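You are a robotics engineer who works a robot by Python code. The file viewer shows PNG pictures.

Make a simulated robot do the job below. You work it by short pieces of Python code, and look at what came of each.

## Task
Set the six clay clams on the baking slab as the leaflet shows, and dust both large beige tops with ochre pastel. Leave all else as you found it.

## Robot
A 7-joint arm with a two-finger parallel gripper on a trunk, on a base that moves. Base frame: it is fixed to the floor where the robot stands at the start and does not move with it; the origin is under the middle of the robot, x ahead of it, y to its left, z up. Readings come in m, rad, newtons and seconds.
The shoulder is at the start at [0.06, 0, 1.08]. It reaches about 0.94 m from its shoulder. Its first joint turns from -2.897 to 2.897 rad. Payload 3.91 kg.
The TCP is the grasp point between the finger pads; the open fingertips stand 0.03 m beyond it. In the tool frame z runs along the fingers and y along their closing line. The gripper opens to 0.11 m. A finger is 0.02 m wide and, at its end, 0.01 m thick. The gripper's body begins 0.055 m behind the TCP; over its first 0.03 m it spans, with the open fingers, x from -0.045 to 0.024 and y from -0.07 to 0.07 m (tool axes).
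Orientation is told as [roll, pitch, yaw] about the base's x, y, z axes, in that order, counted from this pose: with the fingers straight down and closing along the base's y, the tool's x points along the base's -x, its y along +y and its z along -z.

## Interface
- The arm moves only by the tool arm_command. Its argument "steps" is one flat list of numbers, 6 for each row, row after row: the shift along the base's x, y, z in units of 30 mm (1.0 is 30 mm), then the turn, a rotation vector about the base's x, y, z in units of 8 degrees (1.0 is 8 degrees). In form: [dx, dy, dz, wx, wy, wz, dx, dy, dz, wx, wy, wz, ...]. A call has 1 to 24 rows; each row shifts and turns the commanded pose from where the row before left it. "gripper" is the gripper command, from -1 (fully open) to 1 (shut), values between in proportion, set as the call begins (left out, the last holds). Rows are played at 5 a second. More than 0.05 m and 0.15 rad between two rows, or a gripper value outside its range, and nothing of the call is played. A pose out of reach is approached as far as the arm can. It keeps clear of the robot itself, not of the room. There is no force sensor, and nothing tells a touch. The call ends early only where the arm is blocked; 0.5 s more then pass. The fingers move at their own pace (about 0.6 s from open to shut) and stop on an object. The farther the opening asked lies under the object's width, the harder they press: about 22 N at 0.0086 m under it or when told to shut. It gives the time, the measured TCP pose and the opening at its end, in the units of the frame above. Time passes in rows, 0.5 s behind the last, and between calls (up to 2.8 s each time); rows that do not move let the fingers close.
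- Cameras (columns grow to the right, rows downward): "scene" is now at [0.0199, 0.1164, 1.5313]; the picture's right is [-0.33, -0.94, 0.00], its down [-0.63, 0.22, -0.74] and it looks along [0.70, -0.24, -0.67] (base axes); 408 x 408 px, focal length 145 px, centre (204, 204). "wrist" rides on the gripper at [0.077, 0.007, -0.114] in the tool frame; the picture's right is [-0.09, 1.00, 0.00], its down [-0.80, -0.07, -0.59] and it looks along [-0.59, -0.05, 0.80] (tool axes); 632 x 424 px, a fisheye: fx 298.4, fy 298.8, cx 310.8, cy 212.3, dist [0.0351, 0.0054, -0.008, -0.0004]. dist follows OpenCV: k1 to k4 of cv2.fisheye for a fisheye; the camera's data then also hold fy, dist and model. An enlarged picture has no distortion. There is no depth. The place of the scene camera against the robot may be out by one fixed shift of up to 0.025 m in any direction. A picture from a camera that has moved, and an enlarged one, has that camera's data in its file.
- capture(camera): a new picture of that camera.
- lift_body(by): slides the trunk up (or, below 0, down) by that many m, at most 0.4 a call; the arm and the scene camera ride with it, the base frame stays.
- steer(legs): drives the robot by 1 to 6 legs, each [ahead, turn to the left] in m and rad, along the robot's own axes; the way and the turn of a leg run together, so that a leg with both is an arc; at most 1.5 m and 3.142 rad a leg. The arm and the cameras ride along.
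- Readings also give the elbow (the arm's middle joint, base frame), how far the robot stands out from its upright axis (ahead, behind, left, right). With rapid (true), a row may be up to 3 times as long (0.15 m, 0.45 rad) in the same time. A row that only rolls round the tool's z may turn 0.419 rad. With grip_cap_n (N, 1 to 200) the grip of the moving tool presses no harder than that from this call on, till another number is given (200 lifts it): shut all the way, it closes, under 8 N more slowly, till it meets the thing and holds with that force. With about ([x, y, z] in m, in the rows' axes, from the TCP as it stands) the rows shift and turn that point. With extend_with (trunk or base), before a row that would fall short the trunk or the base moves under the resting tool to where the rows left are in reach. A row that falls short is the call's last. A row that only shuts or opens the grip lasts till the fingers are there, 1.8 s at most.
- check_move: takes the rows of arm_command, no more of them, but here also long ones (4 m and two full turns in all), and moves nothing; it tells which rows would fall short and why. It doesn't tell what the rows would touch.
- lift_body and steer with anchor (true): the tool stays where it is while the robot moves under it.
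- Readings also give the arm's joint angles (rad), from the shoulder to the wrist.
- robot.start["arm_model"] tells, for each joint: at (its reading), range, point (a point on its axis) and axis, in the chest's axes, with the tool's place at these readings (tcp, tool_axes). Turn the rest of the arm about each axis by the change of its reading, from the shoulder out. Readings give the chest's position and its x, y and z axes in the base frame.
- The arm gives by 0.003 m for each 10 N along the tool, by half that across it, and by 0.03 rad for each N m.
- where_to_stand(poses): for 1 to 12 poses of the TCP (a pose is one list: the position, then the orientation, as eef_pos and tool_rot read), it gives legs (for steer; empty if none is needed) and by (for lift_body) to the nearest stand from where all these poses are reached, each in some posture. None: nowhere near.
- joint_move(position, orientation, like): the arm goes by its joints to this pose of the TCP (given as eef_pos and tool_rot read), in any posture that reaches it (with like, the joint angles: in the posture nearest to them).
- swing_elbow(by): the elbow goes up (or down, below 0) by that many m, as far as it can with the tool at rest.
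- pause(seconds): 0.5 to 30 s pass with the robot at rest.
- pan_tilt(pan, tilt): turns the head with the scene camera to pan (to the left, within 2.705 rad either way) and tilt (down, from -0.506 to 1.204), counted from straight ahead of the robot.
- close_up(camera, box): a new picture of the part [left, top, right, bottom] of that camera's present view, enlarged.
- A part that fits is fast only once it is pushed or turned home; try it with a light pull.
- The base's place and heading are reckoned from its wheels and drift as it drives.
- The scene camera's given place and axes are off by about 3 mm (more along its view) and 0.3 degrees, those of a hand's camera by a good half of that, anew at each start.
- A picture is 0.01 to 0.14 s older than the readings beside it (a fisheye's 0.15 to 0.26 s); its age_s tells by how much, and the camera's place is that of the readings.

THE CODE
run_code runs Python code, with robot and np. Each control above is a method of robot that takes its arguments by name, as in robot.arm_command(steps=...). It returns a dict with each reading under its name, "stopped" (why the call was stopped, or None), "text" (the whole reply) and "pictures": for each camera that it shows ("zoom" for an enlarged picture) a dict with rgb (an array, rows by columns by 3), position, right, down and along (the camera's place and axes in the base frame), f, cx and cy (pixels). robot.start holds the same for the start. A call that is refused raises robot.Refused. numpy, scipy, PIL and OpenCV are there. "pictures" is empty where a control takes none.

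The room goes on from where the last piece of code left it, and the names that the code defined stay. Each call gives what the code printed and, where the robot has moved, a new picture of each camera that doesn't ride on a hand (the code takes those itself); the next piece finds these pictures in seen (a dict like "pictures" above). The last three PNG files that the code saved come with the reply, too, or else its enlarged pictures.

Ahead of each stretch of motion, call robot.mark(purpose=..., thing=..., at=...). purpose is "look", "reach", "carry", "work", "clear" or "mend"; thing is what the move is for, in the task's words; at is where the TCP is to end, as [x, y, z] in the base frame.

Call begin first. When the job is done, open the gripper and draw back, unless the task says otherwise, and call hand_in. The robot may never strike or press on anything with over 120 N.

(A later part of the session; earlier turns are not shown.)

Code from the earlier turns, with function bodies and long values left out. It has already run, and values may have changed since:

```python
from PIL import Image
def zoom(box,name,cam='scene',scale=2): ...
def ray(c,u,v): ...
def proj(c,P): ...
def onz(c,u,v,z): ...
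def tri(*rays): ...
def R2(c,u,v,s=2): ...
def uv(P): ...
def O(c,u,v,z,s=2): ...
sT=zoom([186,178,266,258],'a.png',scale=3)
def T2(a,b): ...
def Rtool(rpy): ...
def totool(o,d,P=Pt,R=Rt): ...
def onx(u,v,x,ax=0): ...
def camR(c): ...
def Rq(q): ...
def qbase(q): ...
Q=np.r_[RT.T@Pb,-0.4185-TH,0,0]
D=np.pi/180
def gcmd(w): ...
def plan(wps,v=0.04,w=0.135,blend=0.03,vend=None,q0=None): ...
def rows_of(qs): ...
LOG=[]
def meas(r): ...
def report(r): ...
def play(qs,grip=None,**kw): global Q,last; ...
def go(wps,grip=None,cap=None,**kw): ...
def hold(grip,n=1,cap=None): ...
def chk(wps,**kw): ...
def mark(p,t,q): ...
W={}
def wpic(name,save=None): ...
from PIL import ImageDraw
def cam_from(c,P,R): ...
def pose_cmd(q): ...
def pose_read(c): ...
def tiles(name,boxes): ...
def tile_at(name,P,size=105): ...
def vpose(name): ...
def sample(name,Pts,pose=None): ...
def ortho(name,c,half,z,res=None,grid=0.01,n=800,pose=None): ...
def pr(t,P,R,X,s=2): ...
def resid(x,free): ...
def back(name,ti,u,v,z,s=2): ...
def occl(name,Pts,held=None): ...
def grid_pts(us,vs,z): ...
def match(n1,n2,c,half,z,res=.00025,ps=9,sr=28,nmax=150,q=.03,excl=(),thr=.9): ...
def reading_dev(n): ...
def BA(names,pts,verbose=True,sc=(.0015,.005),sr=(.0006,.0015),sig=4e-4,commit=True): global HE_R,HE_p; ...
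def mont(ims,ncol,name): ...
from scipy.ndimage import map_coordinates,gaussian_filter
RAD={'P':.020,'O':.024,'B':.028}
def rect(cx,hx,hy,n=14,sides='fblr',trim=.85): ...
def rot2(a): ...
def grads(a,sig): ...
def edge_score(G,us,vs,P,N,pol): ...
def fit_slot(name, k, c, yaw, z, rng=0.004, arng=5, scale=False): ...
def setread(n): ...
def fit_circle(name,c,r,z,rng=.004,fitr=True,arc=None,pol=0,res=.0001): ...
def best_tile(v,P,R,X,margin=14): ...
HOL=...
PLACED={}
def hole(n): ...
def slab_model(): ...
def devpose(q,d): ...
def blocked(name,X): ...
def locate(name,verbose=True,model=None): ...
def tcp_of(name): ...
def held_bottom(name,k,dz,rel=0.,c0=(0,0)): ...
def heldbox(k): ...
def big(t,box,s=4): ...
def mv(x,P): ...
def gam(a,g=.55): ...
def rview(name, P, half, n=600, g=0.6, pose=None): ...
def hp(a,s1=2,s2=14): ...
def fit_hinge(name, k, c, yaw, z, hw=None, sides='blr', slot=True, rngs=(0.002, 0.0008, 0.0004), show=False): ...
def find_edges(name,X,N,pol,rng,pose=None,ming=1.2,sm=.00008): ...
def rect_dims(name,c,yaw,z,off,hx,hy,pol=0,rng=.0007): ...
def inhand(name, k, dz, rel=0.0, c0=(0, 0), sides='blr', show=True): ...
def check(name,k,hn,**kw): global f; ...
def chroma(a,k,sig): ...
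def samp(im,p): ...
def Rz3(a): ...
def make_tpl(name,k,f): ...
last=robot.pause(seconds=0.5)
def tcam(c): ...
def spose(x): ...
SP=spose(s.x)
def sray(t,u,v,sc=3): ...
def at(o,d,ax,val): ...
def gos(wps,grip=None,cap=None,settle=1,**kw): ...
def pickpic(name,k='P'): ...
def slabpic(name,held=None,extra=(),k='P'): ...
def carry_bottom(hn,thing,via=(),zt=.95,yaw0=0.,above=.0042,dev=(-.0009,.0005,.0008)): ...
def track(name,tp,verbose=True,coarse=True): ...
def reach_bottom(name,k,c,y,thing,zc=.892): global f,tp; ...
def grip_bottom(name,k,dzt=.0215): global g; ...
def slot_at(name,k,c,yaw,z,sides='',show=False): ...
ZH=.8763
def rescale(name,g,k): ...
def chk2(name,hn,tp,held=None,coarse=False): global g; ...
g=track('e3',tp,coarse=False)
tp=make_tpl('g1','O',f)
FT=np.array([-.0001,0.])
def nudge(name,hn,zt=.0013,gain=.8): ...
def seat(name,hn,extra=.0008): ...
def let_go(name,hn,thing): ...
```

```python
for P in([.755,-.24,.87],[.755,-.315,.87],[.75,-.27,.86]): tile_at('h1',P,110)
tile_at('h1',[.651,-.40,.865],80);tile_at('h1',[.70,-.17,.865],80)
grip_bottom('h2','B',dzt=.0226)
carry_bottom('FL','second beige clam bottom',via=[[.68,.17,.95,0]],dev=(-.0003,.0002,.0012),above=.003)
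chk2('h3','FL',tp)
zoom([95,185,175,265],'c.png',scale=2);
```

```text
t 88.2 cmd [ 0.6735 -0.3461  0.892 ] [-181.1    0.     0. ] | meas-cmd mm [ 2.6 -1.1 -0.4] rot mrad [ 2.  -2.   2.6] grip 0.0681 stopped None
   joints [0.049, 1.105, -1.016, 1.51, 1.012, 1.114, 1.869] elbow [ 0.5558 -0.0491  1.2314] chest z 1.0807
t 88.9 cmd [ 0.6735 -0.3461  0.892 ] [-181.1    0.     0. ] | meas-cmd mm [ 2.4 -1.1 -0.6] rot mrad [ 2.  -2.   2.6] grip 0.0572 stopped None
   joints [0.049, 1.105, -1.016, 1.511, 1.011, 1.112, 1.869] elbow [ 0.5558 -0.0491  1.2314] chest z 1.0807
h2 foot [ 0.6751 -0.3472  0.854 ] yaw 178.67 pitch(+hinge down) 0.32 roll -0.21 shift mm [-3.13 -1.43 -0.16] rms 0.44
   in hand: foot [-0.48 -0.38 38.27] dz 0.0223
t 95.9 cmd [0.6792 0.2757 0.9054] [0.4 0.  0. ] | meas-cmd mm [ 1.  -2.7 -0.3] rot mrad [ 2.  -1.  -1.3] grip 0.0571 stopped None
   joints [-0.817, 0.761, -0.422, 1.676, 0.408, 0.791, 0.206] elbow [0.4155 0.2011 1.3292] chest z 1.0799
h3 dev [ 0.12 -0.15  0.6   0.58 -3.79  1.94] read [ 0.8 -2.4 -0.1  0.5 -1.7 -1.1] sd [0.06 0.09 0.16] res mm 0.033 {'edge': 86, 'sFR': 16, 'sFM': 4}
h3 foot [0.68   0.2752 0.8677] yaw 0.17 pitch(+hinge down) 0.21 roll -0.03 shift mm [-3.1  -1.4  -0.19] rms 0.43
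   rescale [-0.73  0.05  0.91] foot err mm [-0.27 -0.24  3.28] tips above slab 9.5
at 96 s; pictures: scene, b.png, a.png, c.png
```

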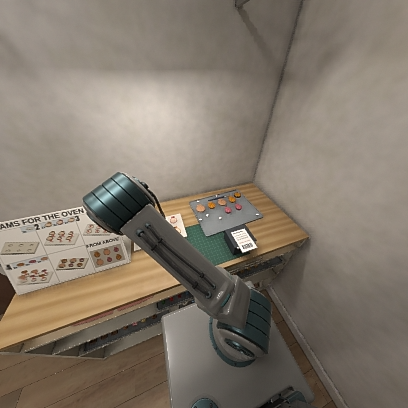

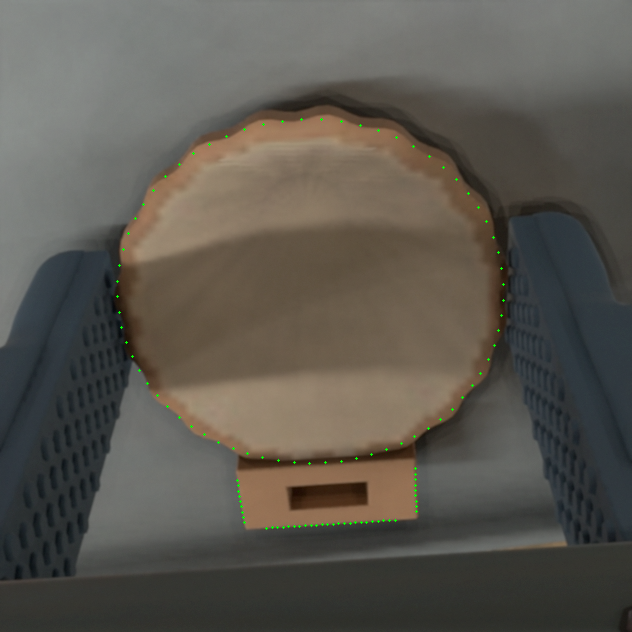

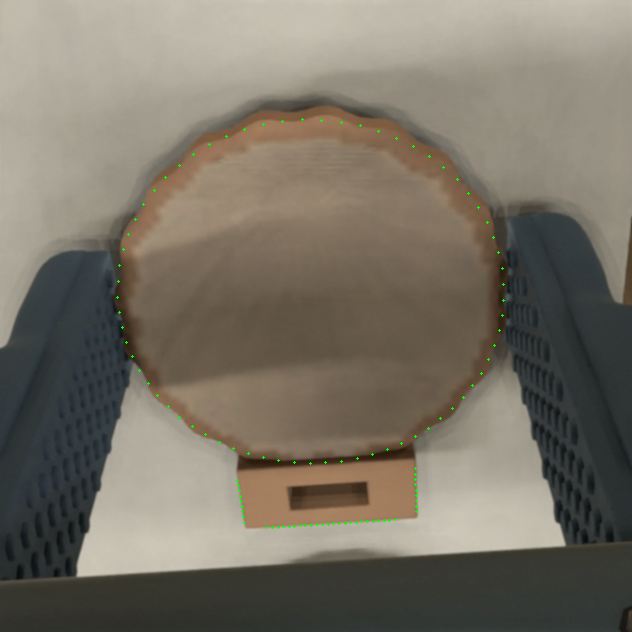

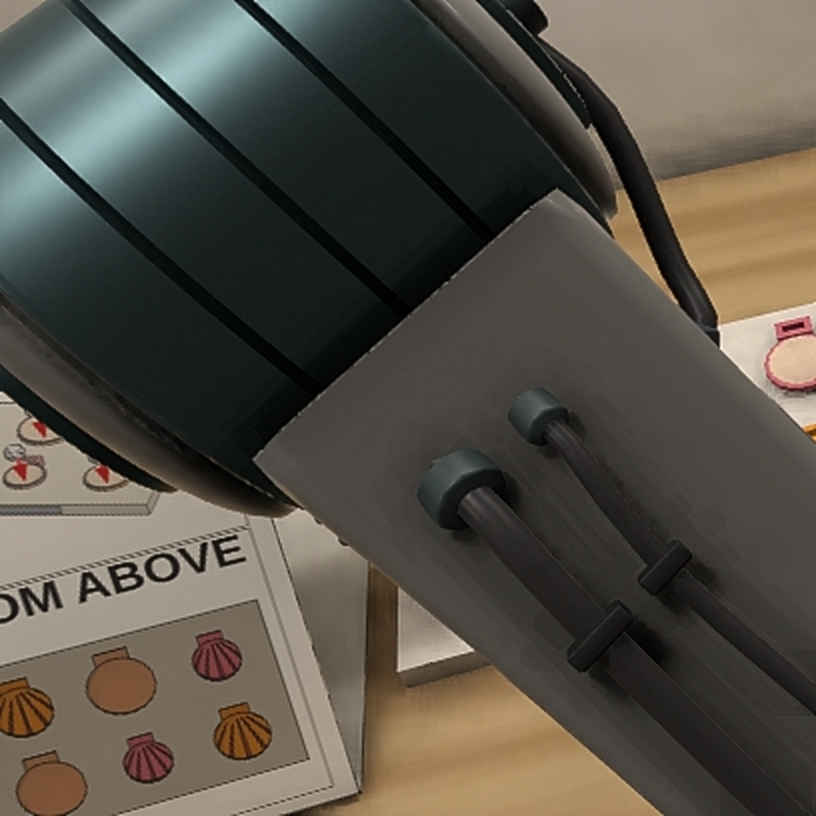

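```python
FT=np.array([.0,-.00024])
seat('h4','FL',extra=.0006)
```

```text
t 97.4 cmd [0.6795 0.2757 0.8965] [0.4 0.  0. ] | meas-cmd mm [ 1.9 -2.1  1.7] rot mrad [ 2.  -1.  -1.3] grip 0.0571 stopped None
   joints [-0.81, 0.777, -0.414, 1.674, 0.415, 0.778, 0.201] elbow [0.4189 0.202  1.3275] chest z 1.08
h4 dev [ 0.73 -0.42  1.68  1.41 -3.2   2.35] read [ 1.9 -1.9  2.   1.6 -1.3 -0.6] sd [0.06 0.1  0.17] res mm 0.026 {'edge': 82, 'sFR': 4, 'sFM': 4}
h4 foot [0.6808 0.275  0.8598] yaw 0.17 pitch(+hinge down) 0.23 roll -0.02 shift mm [-3.09 -1.41 -0.21] rms 0.38
   rescale [-0.85  0.06  1.06] foot err mm [ 0.48 -0.48 -4.4 ] tips above slab 1.7
at 97 s; pictures: scene, a.png
```

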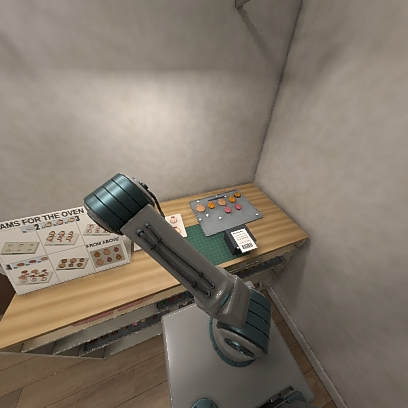

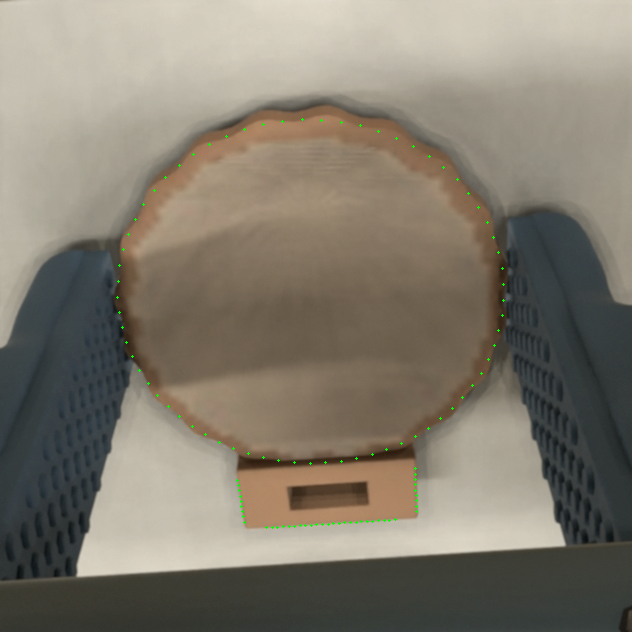

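```python
print(let_go('h5','FL','second beige clam bottom'))
ims=[]
for nm,c in[('a1',(.727,-.052)),('a1',(.745,-.101)),('a1',(.70,-.169)),('a1',(.651,-.398)),('b1',(.90,-.085)),('b1',(.915,-.235))]:
    ims.append(gam(np.array(ortho(nm,c,.025,.8645,n=450)[0]),.8))
mont(ims,3,'a.png')
for n,p in {'ball1':(184,357),'ball2':(470,270),'ball3':(229,640),'ball4':(328,577),'ball5':(530,616),'ball6':(1098,559),'pan':(787,250)}.items():
    print(n,at(*sray(sT,*p),2,.8645 if n!='pan' else .868))
def st(im):
    a=np.array(im).astype(float);return Image.fromarray(((a-a[150:300,150:300].mean((0,1)))*5+140).clip(0,255).astype(np.uint8))
ims=[]
for nm,hn in[('c15','FM'),('g6','FR'),('h5','FL'),('e3','FM'),('h5','FR'),('e3','BM')]:
    c=PLACED[hn]['c'];ims.append(st(ortho(nm,c-[.007,0],.0225,.866,n=450,grid=None)[0]))
mont(ims,3,'b.png')
```

```text
t 98.0 cmd [0.6795 0.2757 0.8965] [0.4 0.  0. ] | meas-cmd mm [ 0.3 -3.7  0.7] rot mrad [ 1.  -2.   7.7] grip 0.0663 stopped None
   joints [-0.808, 0.775, -0.41, 1.677, 0.414, 0.773, 0.192] elbow [0.4186 0.202  1.3294] chest z 1.0799
h5 dev [ 0.47 -1.32  0.45  2.68 -3.12 10.33] read [ 0.7 -3.5  0.5  1.6 -0.7  8.7] sd [0.07 0.14 0.24] res mm 0.026 {'edge': 79, 'sFR': 2}
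h5 foot [0.6807 0.275  0.8601] yaw 0.15 pitch(+hinge down) 0.27 roll 0.24 shift mm [-2.9  -0.6   1.25] rms 0.42
   rescale [-0.87  0.04  1.07] foot err mm [ 0.37 -0.51 -4.15] tips above slab 0.4
seated [ 0.9572 -0.5845] 0.1703471503221571
True
ball1 [ 0.8916 -0.0855  0.8645]
ball2 [ 0.9078 -0.2311  0.8645]
ball3 [ 0.7247 -0.0525  0.8645]
ball4 [ 0.744  -0.1008  0.8645]
ball5 [ 0.6983 -0.1697  0.8645]
ball6 [ 0.6525 -0.4021  0.8645]
pan [ 0.8698 -0.3771  0.868 ]
at 98 s; pictures: scene, a.png, b.png
```

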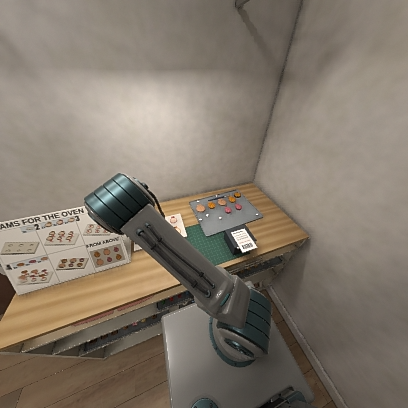

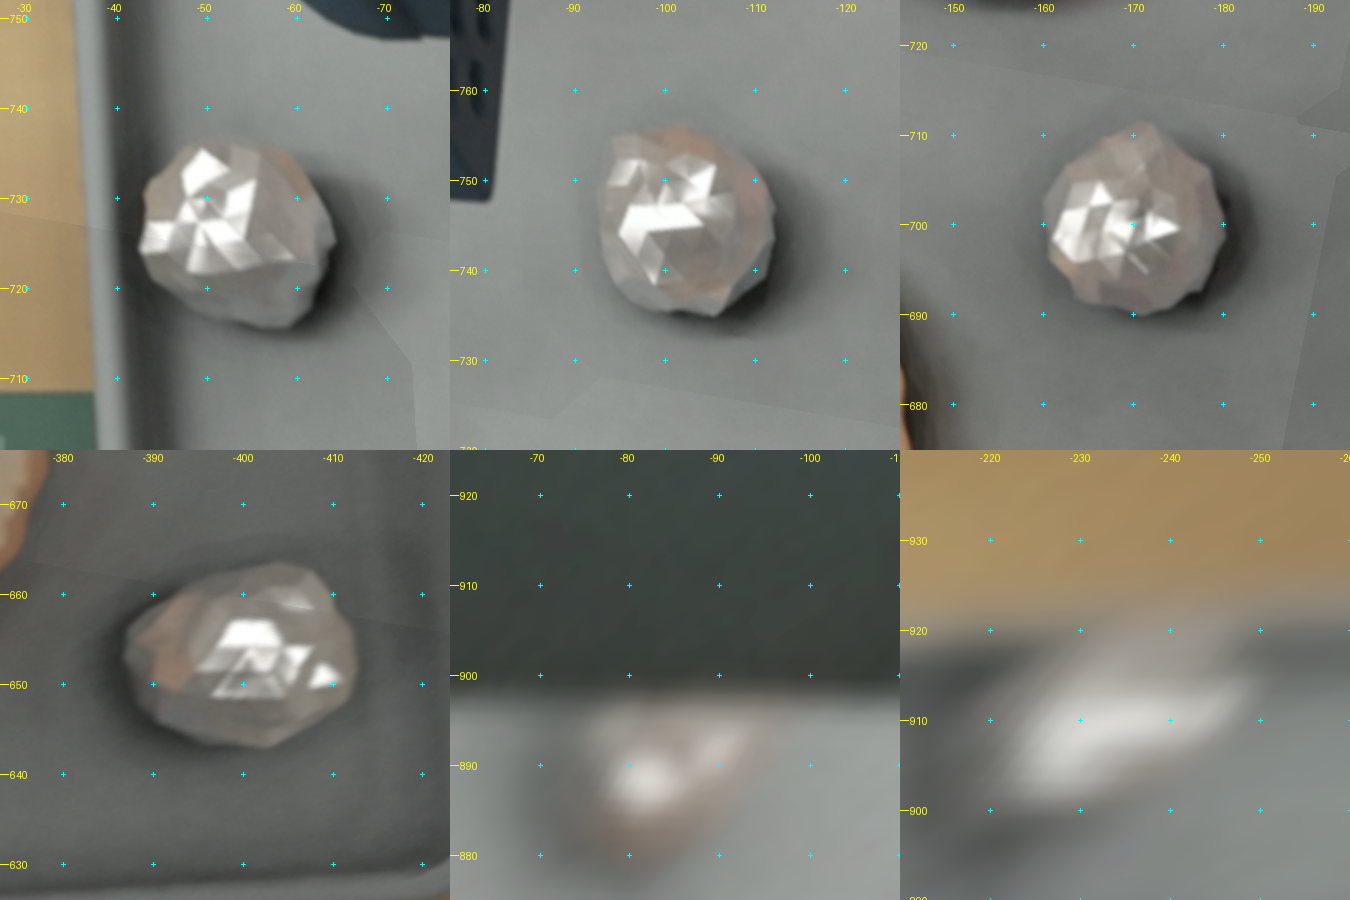

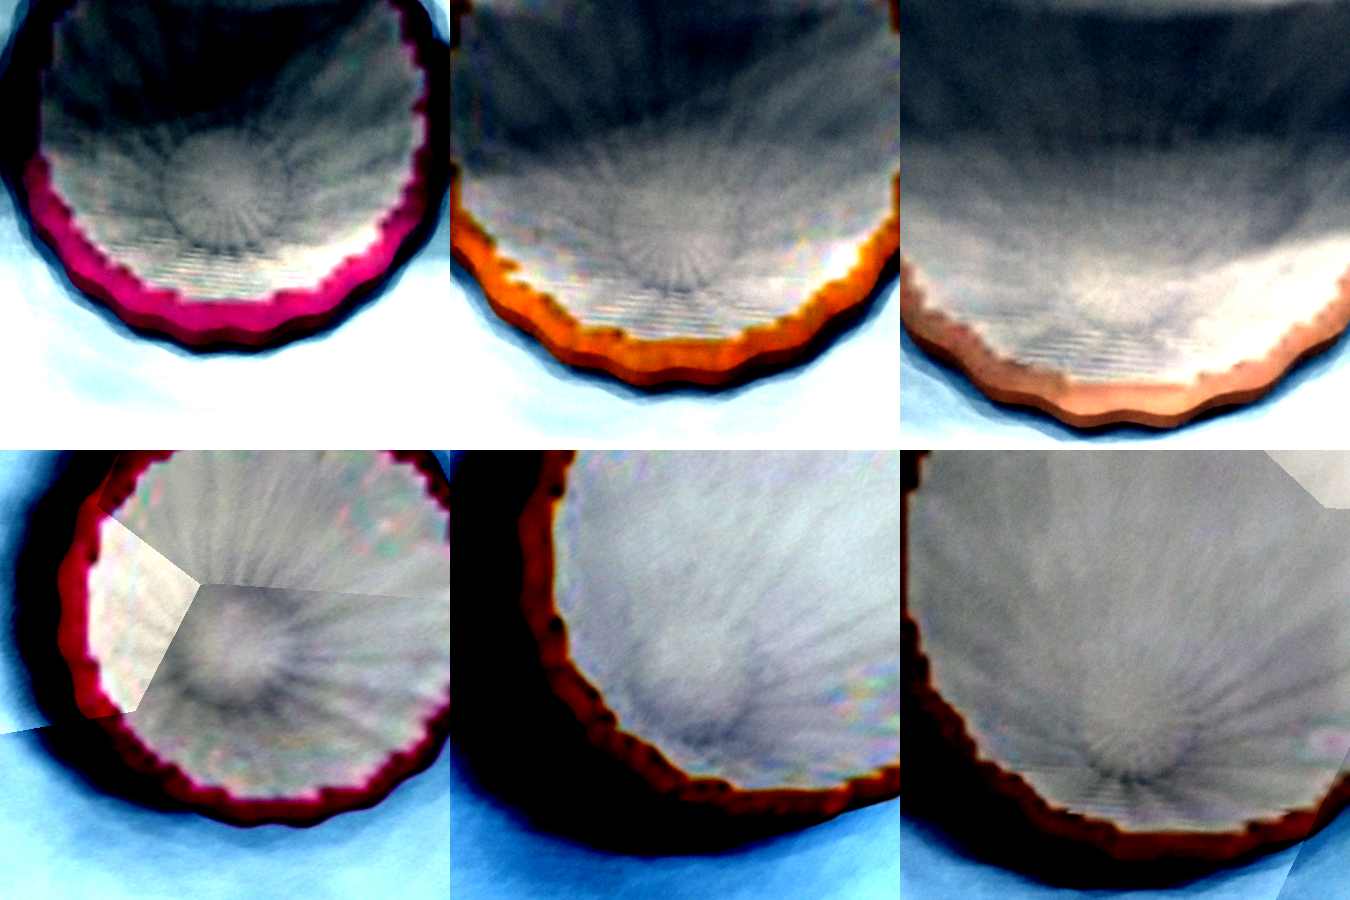

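```python
PLACED['FL']['c']=hole('FL')+[.0008,-.00055]
ims=[]
for nm in('a1','a3','b3'):
    ims.append(gam(np.array(ortho(nm,(.72,-.045),.025,.862,n=450,grid=.005)[0]),.8))
for nm in('a1','h1','a2'):
    ims.append(gam(np.array(ortho(nm,(.65,-.405),.03,.862,n=450)[0]),.8))
mont(ims,3,'a.png')
for n in('a1','a3','b3','h1','a2'): print(n,vpose(n)[0])
def sortho(t,c,half,z,n=900,grid=.01):
    W['_s']=dict(t);W['_s']['pose']=SP;W['_s']['tiles']=[];return ortho('_s',c,half,z,n=n,grid=grid)[0]
sortho(sT,(.87,-.23),(.08,.2),.862,n=1400,grid=.02).save('b.png')
for P,pt in(((.8916,-.0855,.892),0),((.9078,-.2311,.892),-15)):
    chk([[Q[0],Q[1],.955,0],[P[0],P[1],.955,0,pt*D],list(P)+[0,pt*D]])
```

```text
a1 [ 0.617  -0.1633  1.1413]
a3 [ 0.6739 -0.1367  1.0058]
b3 [0.6915 0.113  1.0097]
h1 [ 0.751 -0.357  1.003]
a2 [ 0.6757 -0.1351  1.0566]
every row is in reach
every row is in reach
at 98 s; pictures: scene, a.png, b.png
```

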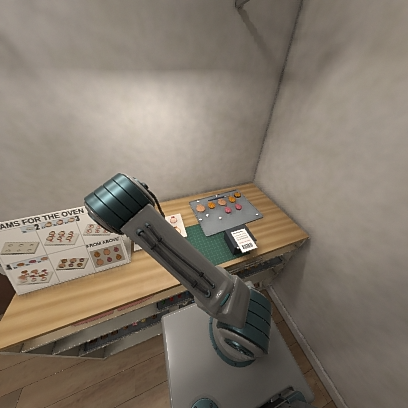

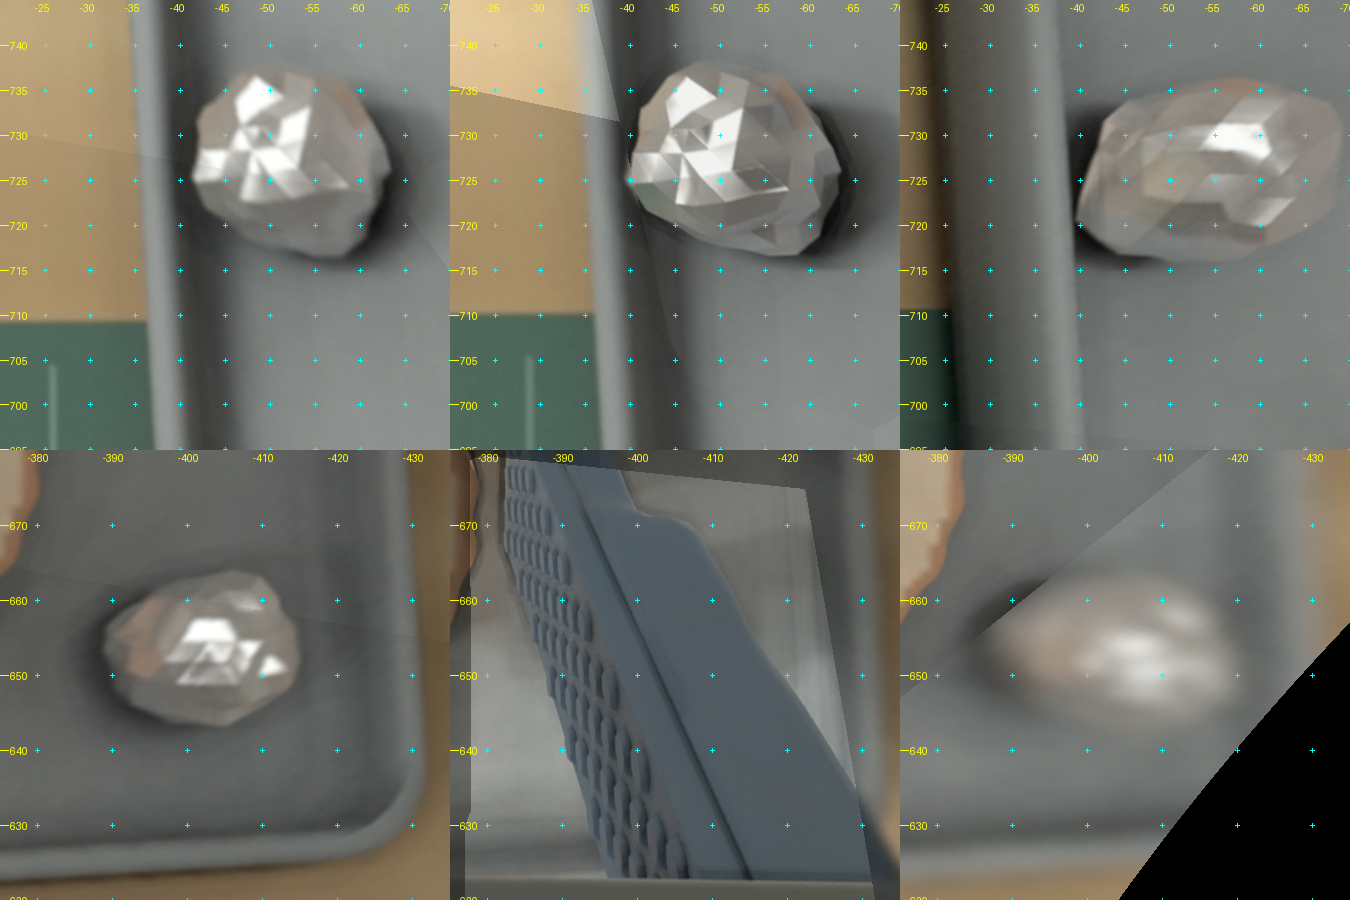

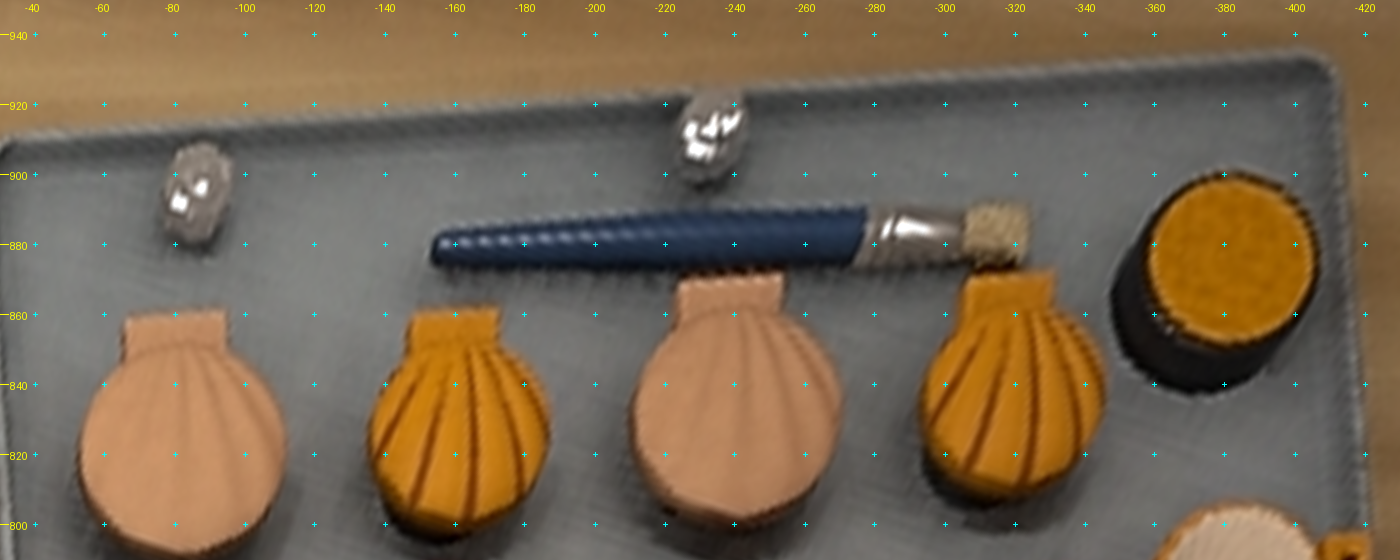

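```python
ZB=.8645
def ballfit(name,P,r=.0097,rng=.005,n=500,half=.02):
    C=vpose(name)[0];P=np.array(P);d=P-C;d/=np.linalg.norm(d);e1=np.cross(d,[0,0,1.]);e1/=np.linalg.norm(e1);e2=np.cross(d,e1)
    im=rview(name,P,half,n,g=.8);a=np.array(im);res=2*half/n
    L=np.log(a.astype(np.float32)+15);gx=gaussian_filter(L,(2,2,0),order=(0,1,0));gy=gaussian_filter(L,(2,2,0),order=(1,0,0))
    t=np.linspace(0,2*np.pi,72,endpoint=False);best=None;G=[np.minimum(np.linalg.norm(gx*np.cos(x)+gy*np.sin(x),axis=2),.03) for x in t[:36]]
    from scipy.ndimage import maximum_filter
    G=[gaussian_filter(maximum_filter(x,9),3) for x in G];m=int(rng/res);S=0
    for i,x in enumerate(t):
        cx=int(n/2+r/res*np.cos(x));cy=int(n/2+r/res*np.sin(x));S=S+G[i%36][cy-m:cy+m+1,cx-m:cx+m+1]
    j,i=np.unravel_index(S.argmax(),S.shape);X=P+(i-m)*res*e1+(j-m)*res*e2;X=C+(X-C)*(P[2]-C[2])/(X[2]-C[2])
    dr=ImageDraw.Draw(im);cx,cy=n/2+i-m,n/2+j-m;dr.ellipse([cx-r/res,cy-r/res,cx+r/res,cy+r/res],outline=(0,255,0))
    return X,im
def ballq(P,yaw=0.,pitch=0.,s=.0275):
    q=np.array([0,0,0,yaw,pitch,0.]);q[:3]=np.array(P)-Rq(q)@[0,0,s];return q
def reach_ball(name,c,yaw=0.,pitch=0.,w=.034,via=(),s=.0275,off=(0,0),up=0.,first=None):
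    global bx
    q=ballq([c[0]+off[0],c[1]+off[1],ZB+up],yaw,pitch,s);mark('reach','foil ball',q)
    top=q.copy();top[2]=.955
    qs=plan([[Q[0],Q[1],.955,Q[3],Q[4]]]+list(via)+[top,q],blend=.03);qs+=[qs[-1]]
    if first: play(qs[:first+1]);qs=qs[first:]
    play(qs,w)
    wpic(name);setread(name);tiles(name,[[240,95,380,235]])
    bx,im=ballfit(name,[c[0],c[1],ZB]);T,Rt_=tcp_of(name);print('ball',bx,'in tool mm',(Rt_.T@(bx-T)*1e3).round(1))
    mont([gam(W[name]['tiles'][0]['rgb'],.8),im],2,'a.png')
reach_ball('k1',(.7445,-.1025),via=[[.69,.19,.955,0]],first=3)
```

```text
t 99.1 cmd [0.6853 0.2283 0.955 ] [0.2 0.  0. ] | meas-cmd mm [-0.6 -2.7 -0.6] rot mrad [-6.  -2.   3.7] grip 0.0663 stopped None
   joints [-0.764, 0.646, -0.452, 1.728, 0.351, 0.85, 0.155] elbow [0.4045 0.1664 1.3624] chest z 1.0794
t 101.9 cmd [ 0.7445 -0.1025  0.892 ] [0. 0. 0.] | meas-cmd mm [ 1.1 -3.3 -0.2] rot mrad [ 1. -1.  1.] grip 0.0338 stopped None
   joints [-0.098, 0.794, -0.426, 1.663, 0.435, 0.78, -0.529] elbow [0.5033 0.0165 1.3206] chest z 1.0798
ball [ 0.7433 -0.1008  0.8645] in tool mm [ 1.8  3.9 27.8]
at 102 s; pictures: scene, a.png
```

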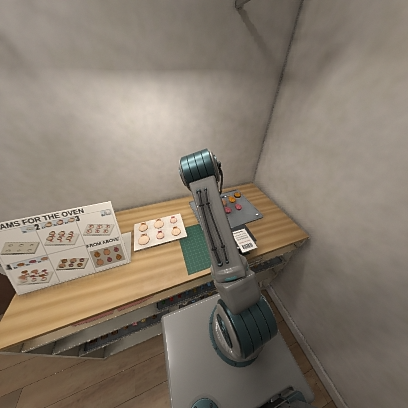

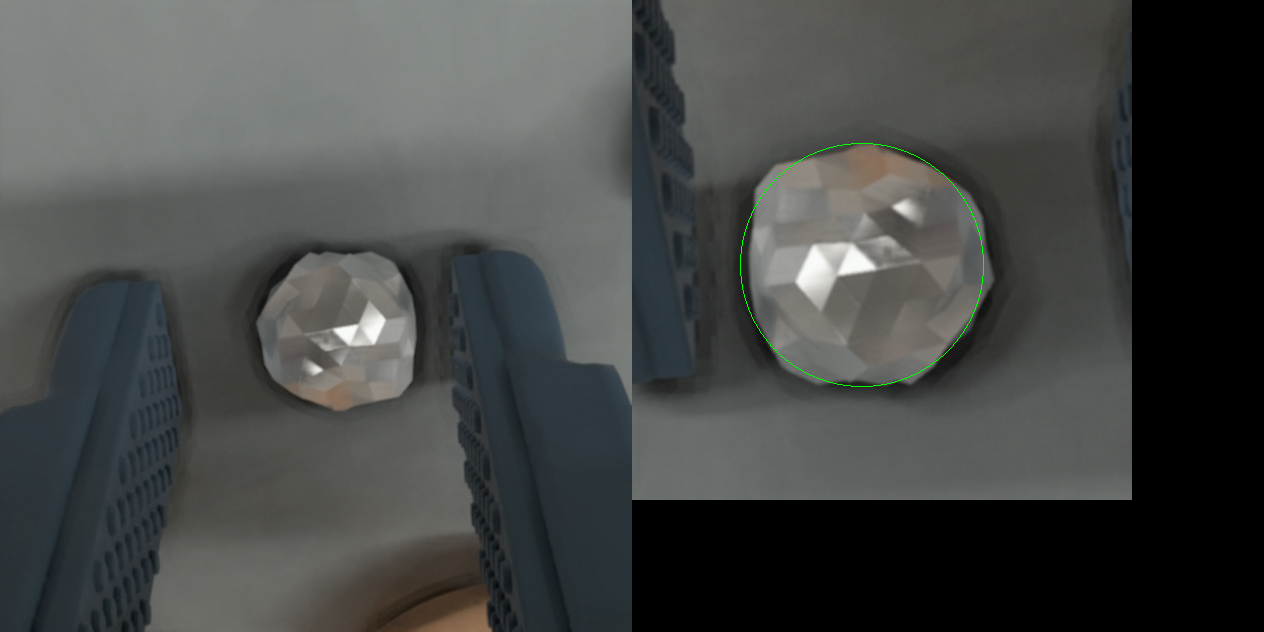

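```python
def seatpos(hn):
    p=PLACED[hn];return p['c']+rot2(p['yaw'])@[-(RAD[HOL[hn][2]]-.0155),0]
DEV=np.array([.0003,-.0008,.0008])
def grip_ball(name):
    global bt
    T,Rt_=tcp_of(list(W)[-1]);b0=Rt_.T@(bx-T)
    hold(0,1,cap=8);wpic(name);setread(name);tiles(name,[[240,95,380,235]])
    T,Rt_=tcp_of(name);X,im=ballfit(name,T+Rt_@[b0[0],0,b0[2]],rng=.004);bt=Rt_.T@(X-T);print('held ball in tool mm',(bt*1e3).round(1),'grip',last['grip_width']);im.save('b.png')
    return .015<last['grip_width']<.023
def carry_ball(name,hn,via=(),zc=.8795,pitch=0.):
    s=seatpos(hn);q=np.array([0,0,0,0,pitch,0.]);q[:3]=np.r_[s,zc]-Rq(q)@[bt[0],0,bt[2]]-DEV
    mark('carry','foil ball',q);top=q.copy();top[2]=.95
    gos([[Q[0],Q[1],.95,Q[3],Q[4]]]+list(via)+[top,q],blend=.03,settle=1)
    slabpic(name,((-.013,-.013,.012),(.013,.013,.042)),k='B');locate(name)
    T,Rt_=tcp_of(name);X=T+Rt_@[bt[0],0,bt[2]];X2,im=ballfit(name,X,rng=.003);print('ball - seat mm',((X2-np.r_[s,.877])*1e3).round(1),'tips z %.4f'%(T[2]-.0312),'grip',last['grip_width'])
    mont([gam(W[name]['tiles'][0]['rgb'],.8),im],2,'a.png');return X2-np.r_[s,.877]
if grip_ball('k2'): e=carry_ball('k3','FL',via=[[.672,.19,.95,0]])
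```

```text
t 103.8 cmd [ 0.7445 -0.1025  0.892 ] [0. 0. 0.] | meas-cmd mm [ 1.1 -3.6  0.1] rot mrad [ 1. -1.  1.] grip 0.0174 stopped None
   joints [-0.096, 0.796, -0.424, 1.662, 0.435, 0.78, -0.529] elbow [0.5033 0.0165 1.3206] chest z 1.0797
held ball in tool mm [ 2.1  0.1 27.8] grip 0.0174
t 107.1 cmd [0.6696 0.2757 0.9065] [0. 0. 0.] | meas-cmd mm [ 2.5 -2.3  1.1] rot mrad [ 1. -1.  1.] grip 0.0174 stopped None
   joints [-0.82, 0.742, -0.414, 1.702, 0.398, 0.78, 0.218] elbow [0.4084 0.1984 1.3381] chest z 1.0801
k3 dev [ 2.32 -1.12  1.5   0.87 -1.9   6.92] read [ 2.3 -2.1  1.4  0.3  0.4  2.4] sd [0.08 0.14 0.22] res mm 0.025 {'edge': 96, 'sFM': 2}
ball - seat mm [ 2.2 -0.3  3.2] tips z 0.8768 grip 0.0174
at 107 s; pictures: scene, b.png, a.png
```

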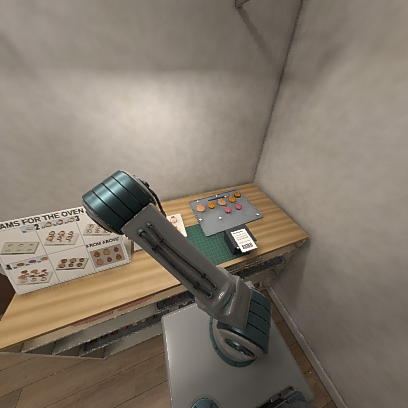

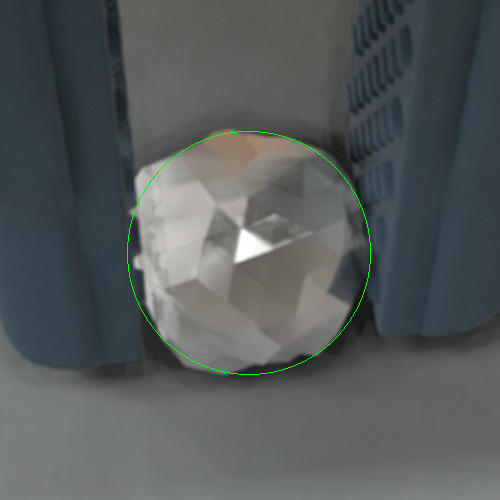

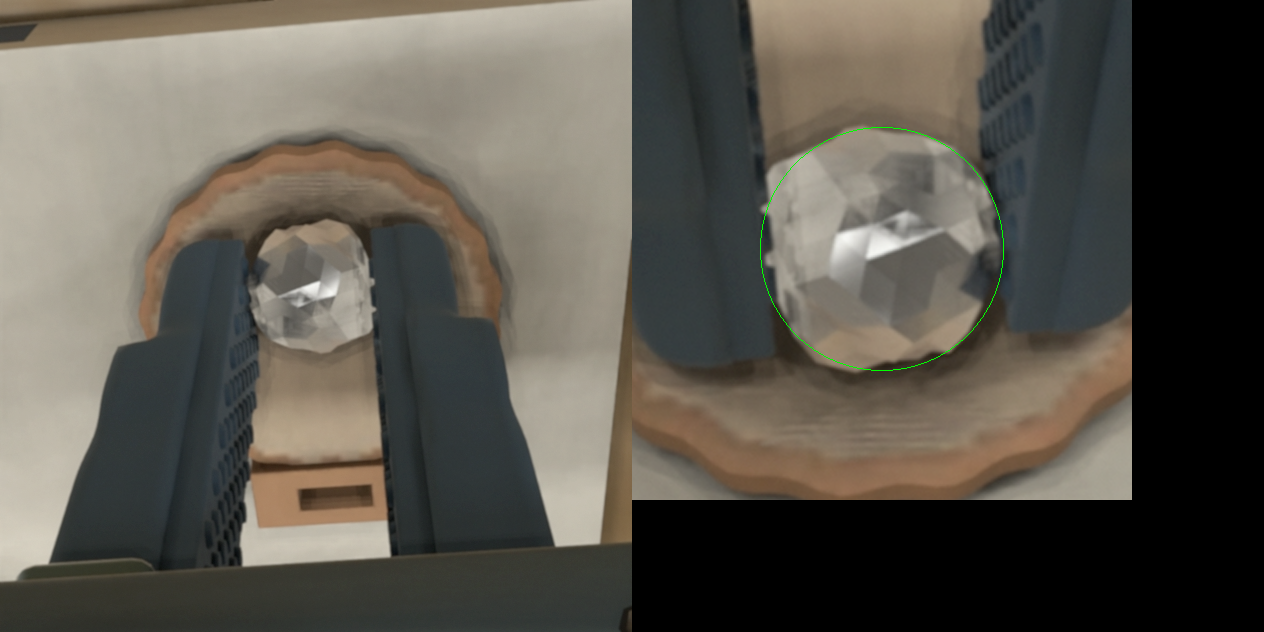

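```python
def drop_ball(name,hn,e):
    tips=tcp_of(list(W)[-1])[0][2]-.0312
    if np.hypot(*e[:2])>.0022 or tips>.8765:
        q=Q.copy();q[:2]-=e[:2];q[2]-=max(0,tips-.8748);gos([q],v=.005,settle=0)
    mark('clear','foil ball',[Q[0],Q[1],.955]);hold(.028,2)
    slabpic(name,((-.013,-.013,.012),(.013,.013,.042)),k='B');locate(name);s=seatpos(hn)
    X,im=ballfit(name,np.r_[s,.8765],r=.0095,rng=.006);PLACED[hn]['ball']=True;PLACED[hn]['bx']=X;print('ball at rest - seat mm',((X[:2]-s)*1e3).round(1))
    mont([gam(W[name]['tiles'][0]['rgb'],.8),im],2,'c.png');return np.hypot(*(X[:2]-s))<.005
print(drop_ball('k4','FL',e))
```

```text
t 108.0 cmd [0.6674 0.276  0.9045] [0. 0. 0.] | meas-cmd mm [ 2.2 -3.   0.6] rot mrad [ 1. -1.  1.] grip 0.0174 stopped None
   joints [-0.824, 0.74, -0.41, 1.716, 0.4, 0.77, 0.218] elbow [0.4108 0.1989 1.3384] chest z 1.0801
t 108.7 cmd [0.6674 0.276  0.9045] [0. 0. 0.] | meas-cmd mm [ 2.1 -2.8  0.6] rot mrad [ 1. -1.  1.] grip 0.0285 stopped None
   joints [-0.824, 0.74, -0.412, 1.716, 0.4, 0.77, 0.22] elbow [0.4108 0.1989 1.3384] chest z 1.0801
k4 dev [ 0.67 -1.38  0.79 -0.41 -1.46  6.75] read [ 1.8 -3.7  0.6  0.7  0.2  2.1] sd [0.11 0.19 0.32] res mm 0.023 {'edge': 91}
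ball at rest - seat mm [-0.1  1.9]
True
at 109 s; pictures: scene, c.png
```

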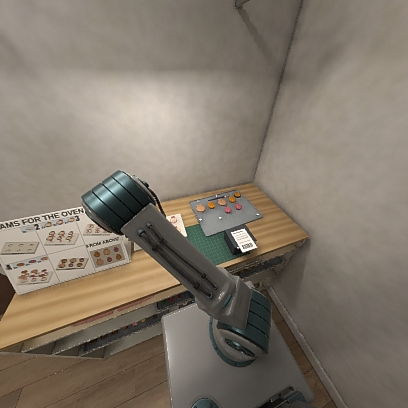

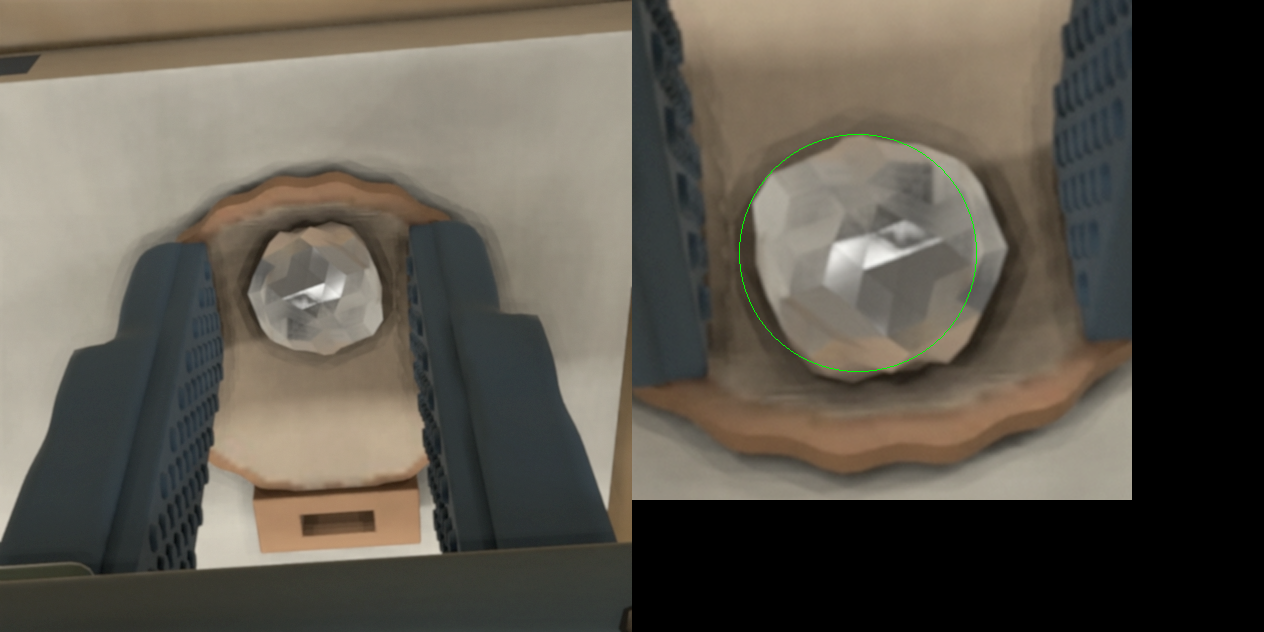

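```python
def rdev(n=4): 
    return np.mean([meas(r)[0]-q[:3] for q,r in LOG[-n:]],0)
def ball_ok():
    T,Rt_=tcp_of(list(W)[-1]);b=Rt_.T@(bx-T);return abs(b[0])<.005 and abs(b[1])<.005 and .0245<b[2]<.0292
def ball_job(n,c,hn,viain=(),viaout=(),pitchp=0.,**kw):
    global e,DEV
    o=np.array(kw.pop('off',(0,0)))-rdev()[:2]*.8
    reach_ball(n+'1',c,via=viain,off=o,**kw)
    if not ball_ok(): print('STOP at pick');return False
    return ball_rest(n,hn,viaout,pitchp)
def ball_rest(n,hn,viaout=(),pitchp=0.):
    global e,DEV
    if not grip_ball(n+'2'): print('STOP grip');return False
    DEV=rdev()*.8+[-.0005,.0013,.0003]
    e=carry_ball(n+'3',hn,via=viaout,zc=.879,pitch=pitchp)
    if np.abs(e).max()>.006 or not .015<last['grip_width']<.023: print('STOP carry');return False
    return drop_ball(n+'4',hn,e)
print(ball_job('l',(.699,-.170),'BL',viain=[[.675,.19,.955,0]],viaout=[[.755,.19,.95,0]]))
```

```text
t 112.2 cmd [ 0.6974 -0.1676  0.892 ] [0. 0. 0.] | meas-cmd mm [ 1.6 -3.2  0.6] rot mrad [1. 1. 1.] grip 0.0343 stopped None
   joints [0.017, 0.744, -0.44, 1.775, 0.45, 0.726, -0.698] elbow [ 0.4881 -0.0168  1.3374] chest z 1.0804
ball [ 0.6977 -0.1701  0.8645] in tool mm [ 0.8 -0.1 27.4]
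t 114.1 cmd [ 0.6974 -0.1676  0.892 ] [0. 0. 0.] | meas-cmd mm [ 1.9 -3.1  1.1] rot mrad [1. 1. 1.] grip 0.0186 stopped None
   joints [0.017, 0.744, -0.44, 1.775, 0.449, 0.726, -0.696] elbow [ 0.4881 -0.0168  1.3374] chest z 1.0804
held ball in tool mm [ 0.3 -0.2 27.4] grip 0.0186
t 117.5 cmd [0.7561 0.2763 0.9055] [0. 0. 0.] | meas-cmd mm [ 0.1 -2.8 -1.6] rot mrad [ 1. -3.  1.] grip 0.019 stopped None
   joints [-0.71, 0.911, -0.424, 1.372, 0.414, 0.946, 0.188] elbow [0.4621 0.1977 1.2853] chest z 1.0799
l3 dev [-0.75 -0.84  1.47 -0.54 -0.24  7.65] read [ 0.8 -2.3 -0.8  1.9 -2.   3.4] sd [0.07 0.06 0.11] res mm 0.048 {'sFR': 28, 'sBR': 2, 'sFL': 16, 'edge': 51, 'sFM': 28}
ball - seat mm [-1.5  0.2  2.6] tips z 0.8758 grip 0.019
t 118.3 cmd [0.7561 0.2763 0.9055] [0. 0. 0.] | meas-cmd mm [-0.  -2.7 -1.6] rot mrad [-1. -1.  1.] grip 0.0283 stopped None
   joints [-0.712, 0.911, -0.426, 1.372, 0.414, 0.946, 0.19] elbow [0.463  0.2013 1.2848] chest z 1.0797
l4 dev [-0.34 -0.9   0.07  0.34 -3.27  7.32] read [ 0.7 -2.2 -0.8  0.  -1.   3.2] sd [0.07 0.06 0.12] res mm 0.051 {'sFR': 28, 'sBR': 2, 'sFL': 16, 'edge': 47, 'sFM': 28}
ball at rest - seat mm [0.3 0.1]
True
at 118 s; pictures: scene, b.png, a.png, c.png
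```

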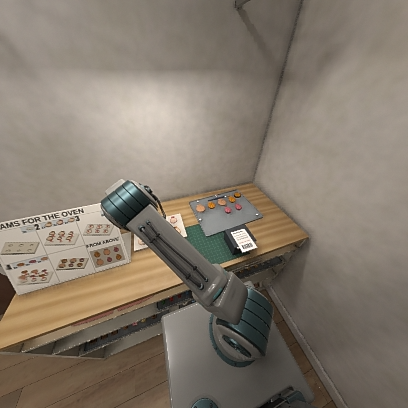

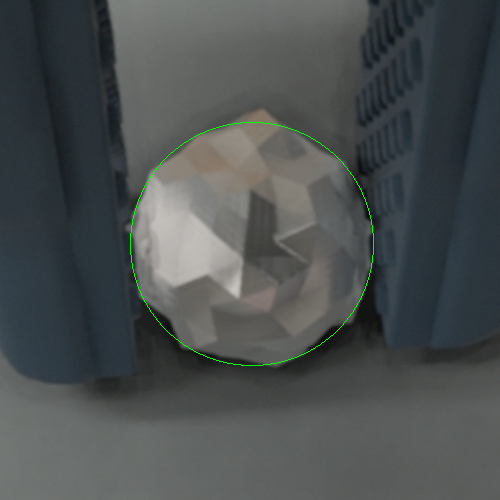

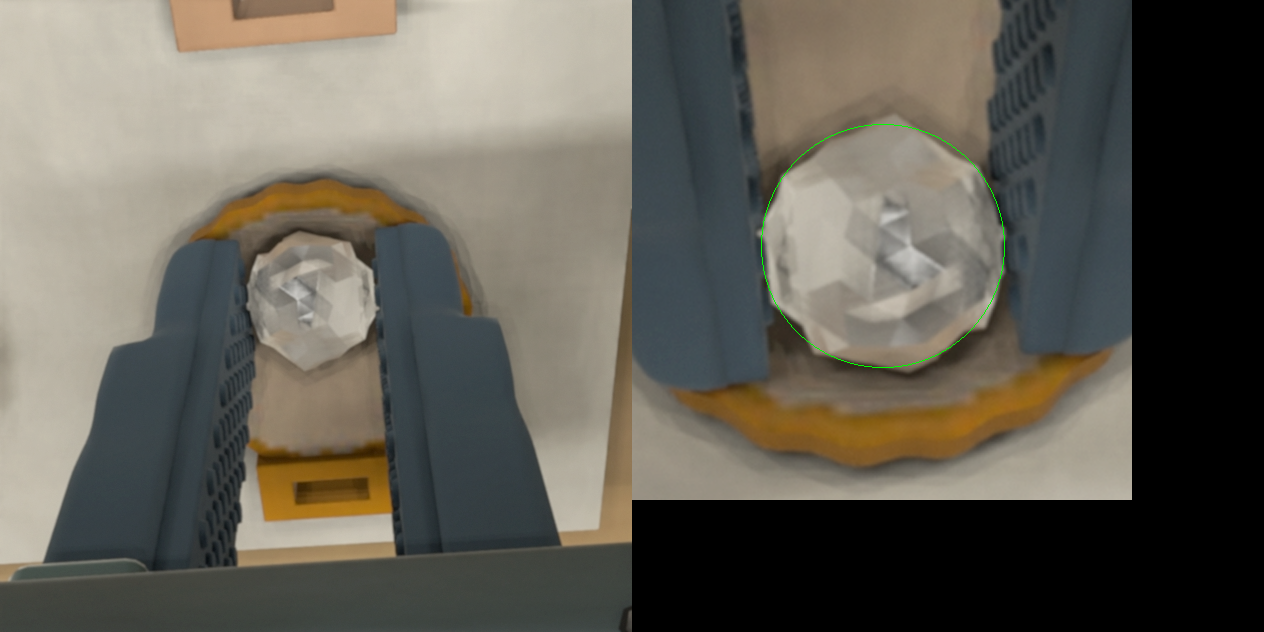

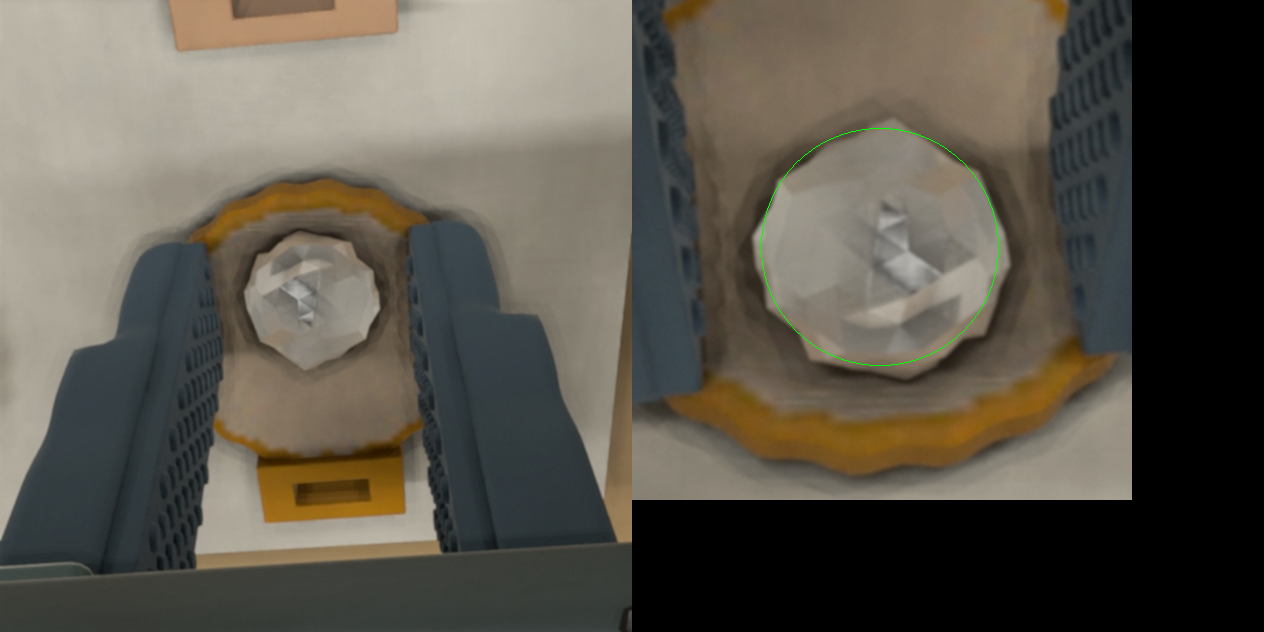

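```python
print(ball_job('m',(.7250,-.0525),'FM',viain=[[.755,.19,.955,-5*D]],yaw=-88*D,off=(0,-.0025)))
```

```text
t 122.2 cmd [ 0.7243 -0.0526  0.892 ] [-88.   0.   0.] | meas-cmd mm [ 3.1 -3.5 -1. ] rot mrad [ 1.  -1.   4.9] grip 0.0344 stopped None
   joints [-0.412, 0.846, -0.74, 1.768, 0.754, 0.834, 0.84] elbow [0.4947 0.0993 1.3108] chest z 1.0796
ball [ 0.725  -0.0536  0.8645] in tool mm [ 1.9 -2.1 27.2]
t 124.0 cmd [ 0.7243 -0.0526  0.892 ] [-88.   0.   0.] | meas-cmd mm [ 3.5 -3.1 -1.3] rot mrad [1.  1.  4.9] grip 0.018 stopped None
   joints [-0.412, 0.846, -0.74, 1.768, 0.754, 0.834, 0.841] elbow [0.494  0.0979 1.3135] chest z 1.0796
held ball in tool mm [-1.7 -0.5 27.2] grip 0.018
t 127.5 cmd [0.6733 0.1919 0.907 ] [0. 0. 0.] | meas-cmd mm [ 0.5 -3.6 -1.1] rot mrad [-3. -0.  6.] grip 0.018 stopped None
   joints [-0.712, 0.682, -0.438, 1.838, 0.415, 0.712, 0.038] elbow [0.4233 0.1642 1.351 ] chest z 1.0798
m3 dev [ 0.82 -1.32  0.03 -5.2  -2.08 10.23] read [ 0.3 -3.3 -0.7 -4.1  0.   6.2] sd [0.05 0.16 0.04] res mm 0.028 {'edge': 95, 'sFM': 2}
ball - seat mm [ 0.2 -0.9  2.8] tips z 0.8758 grip 0.018
t 128.3 cmd [0.6733 0.1919 0.907 ] [0. 0. 0.] | meas-cmd mm [ 0.7 -3.4 -1.1] rot mrad [-3. -2.  6.] grip 0.0278 stopped None
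   joints [-0.712, 0.682, -0.438, 1.838, 0.415, 0.712, 0.038] elbow [0.4233 0.1642 1.351 ] chest z 1.0798
m4 dev [ 0.76 -1.09 -0.45 -3.73 -2.82  9.51] read [ 0.6 -3.1 -0.8 -4.  -1.   6.2] sd [0.05 0.14 0.04] res mm 0.024 {'edge': 95, 'sFR': 1, 'sFM': 4}
ball at rest - seat mm [ 0.9 -0.7]
True
at 128 s; pictures: scene, b.png, a.png, c.png
```

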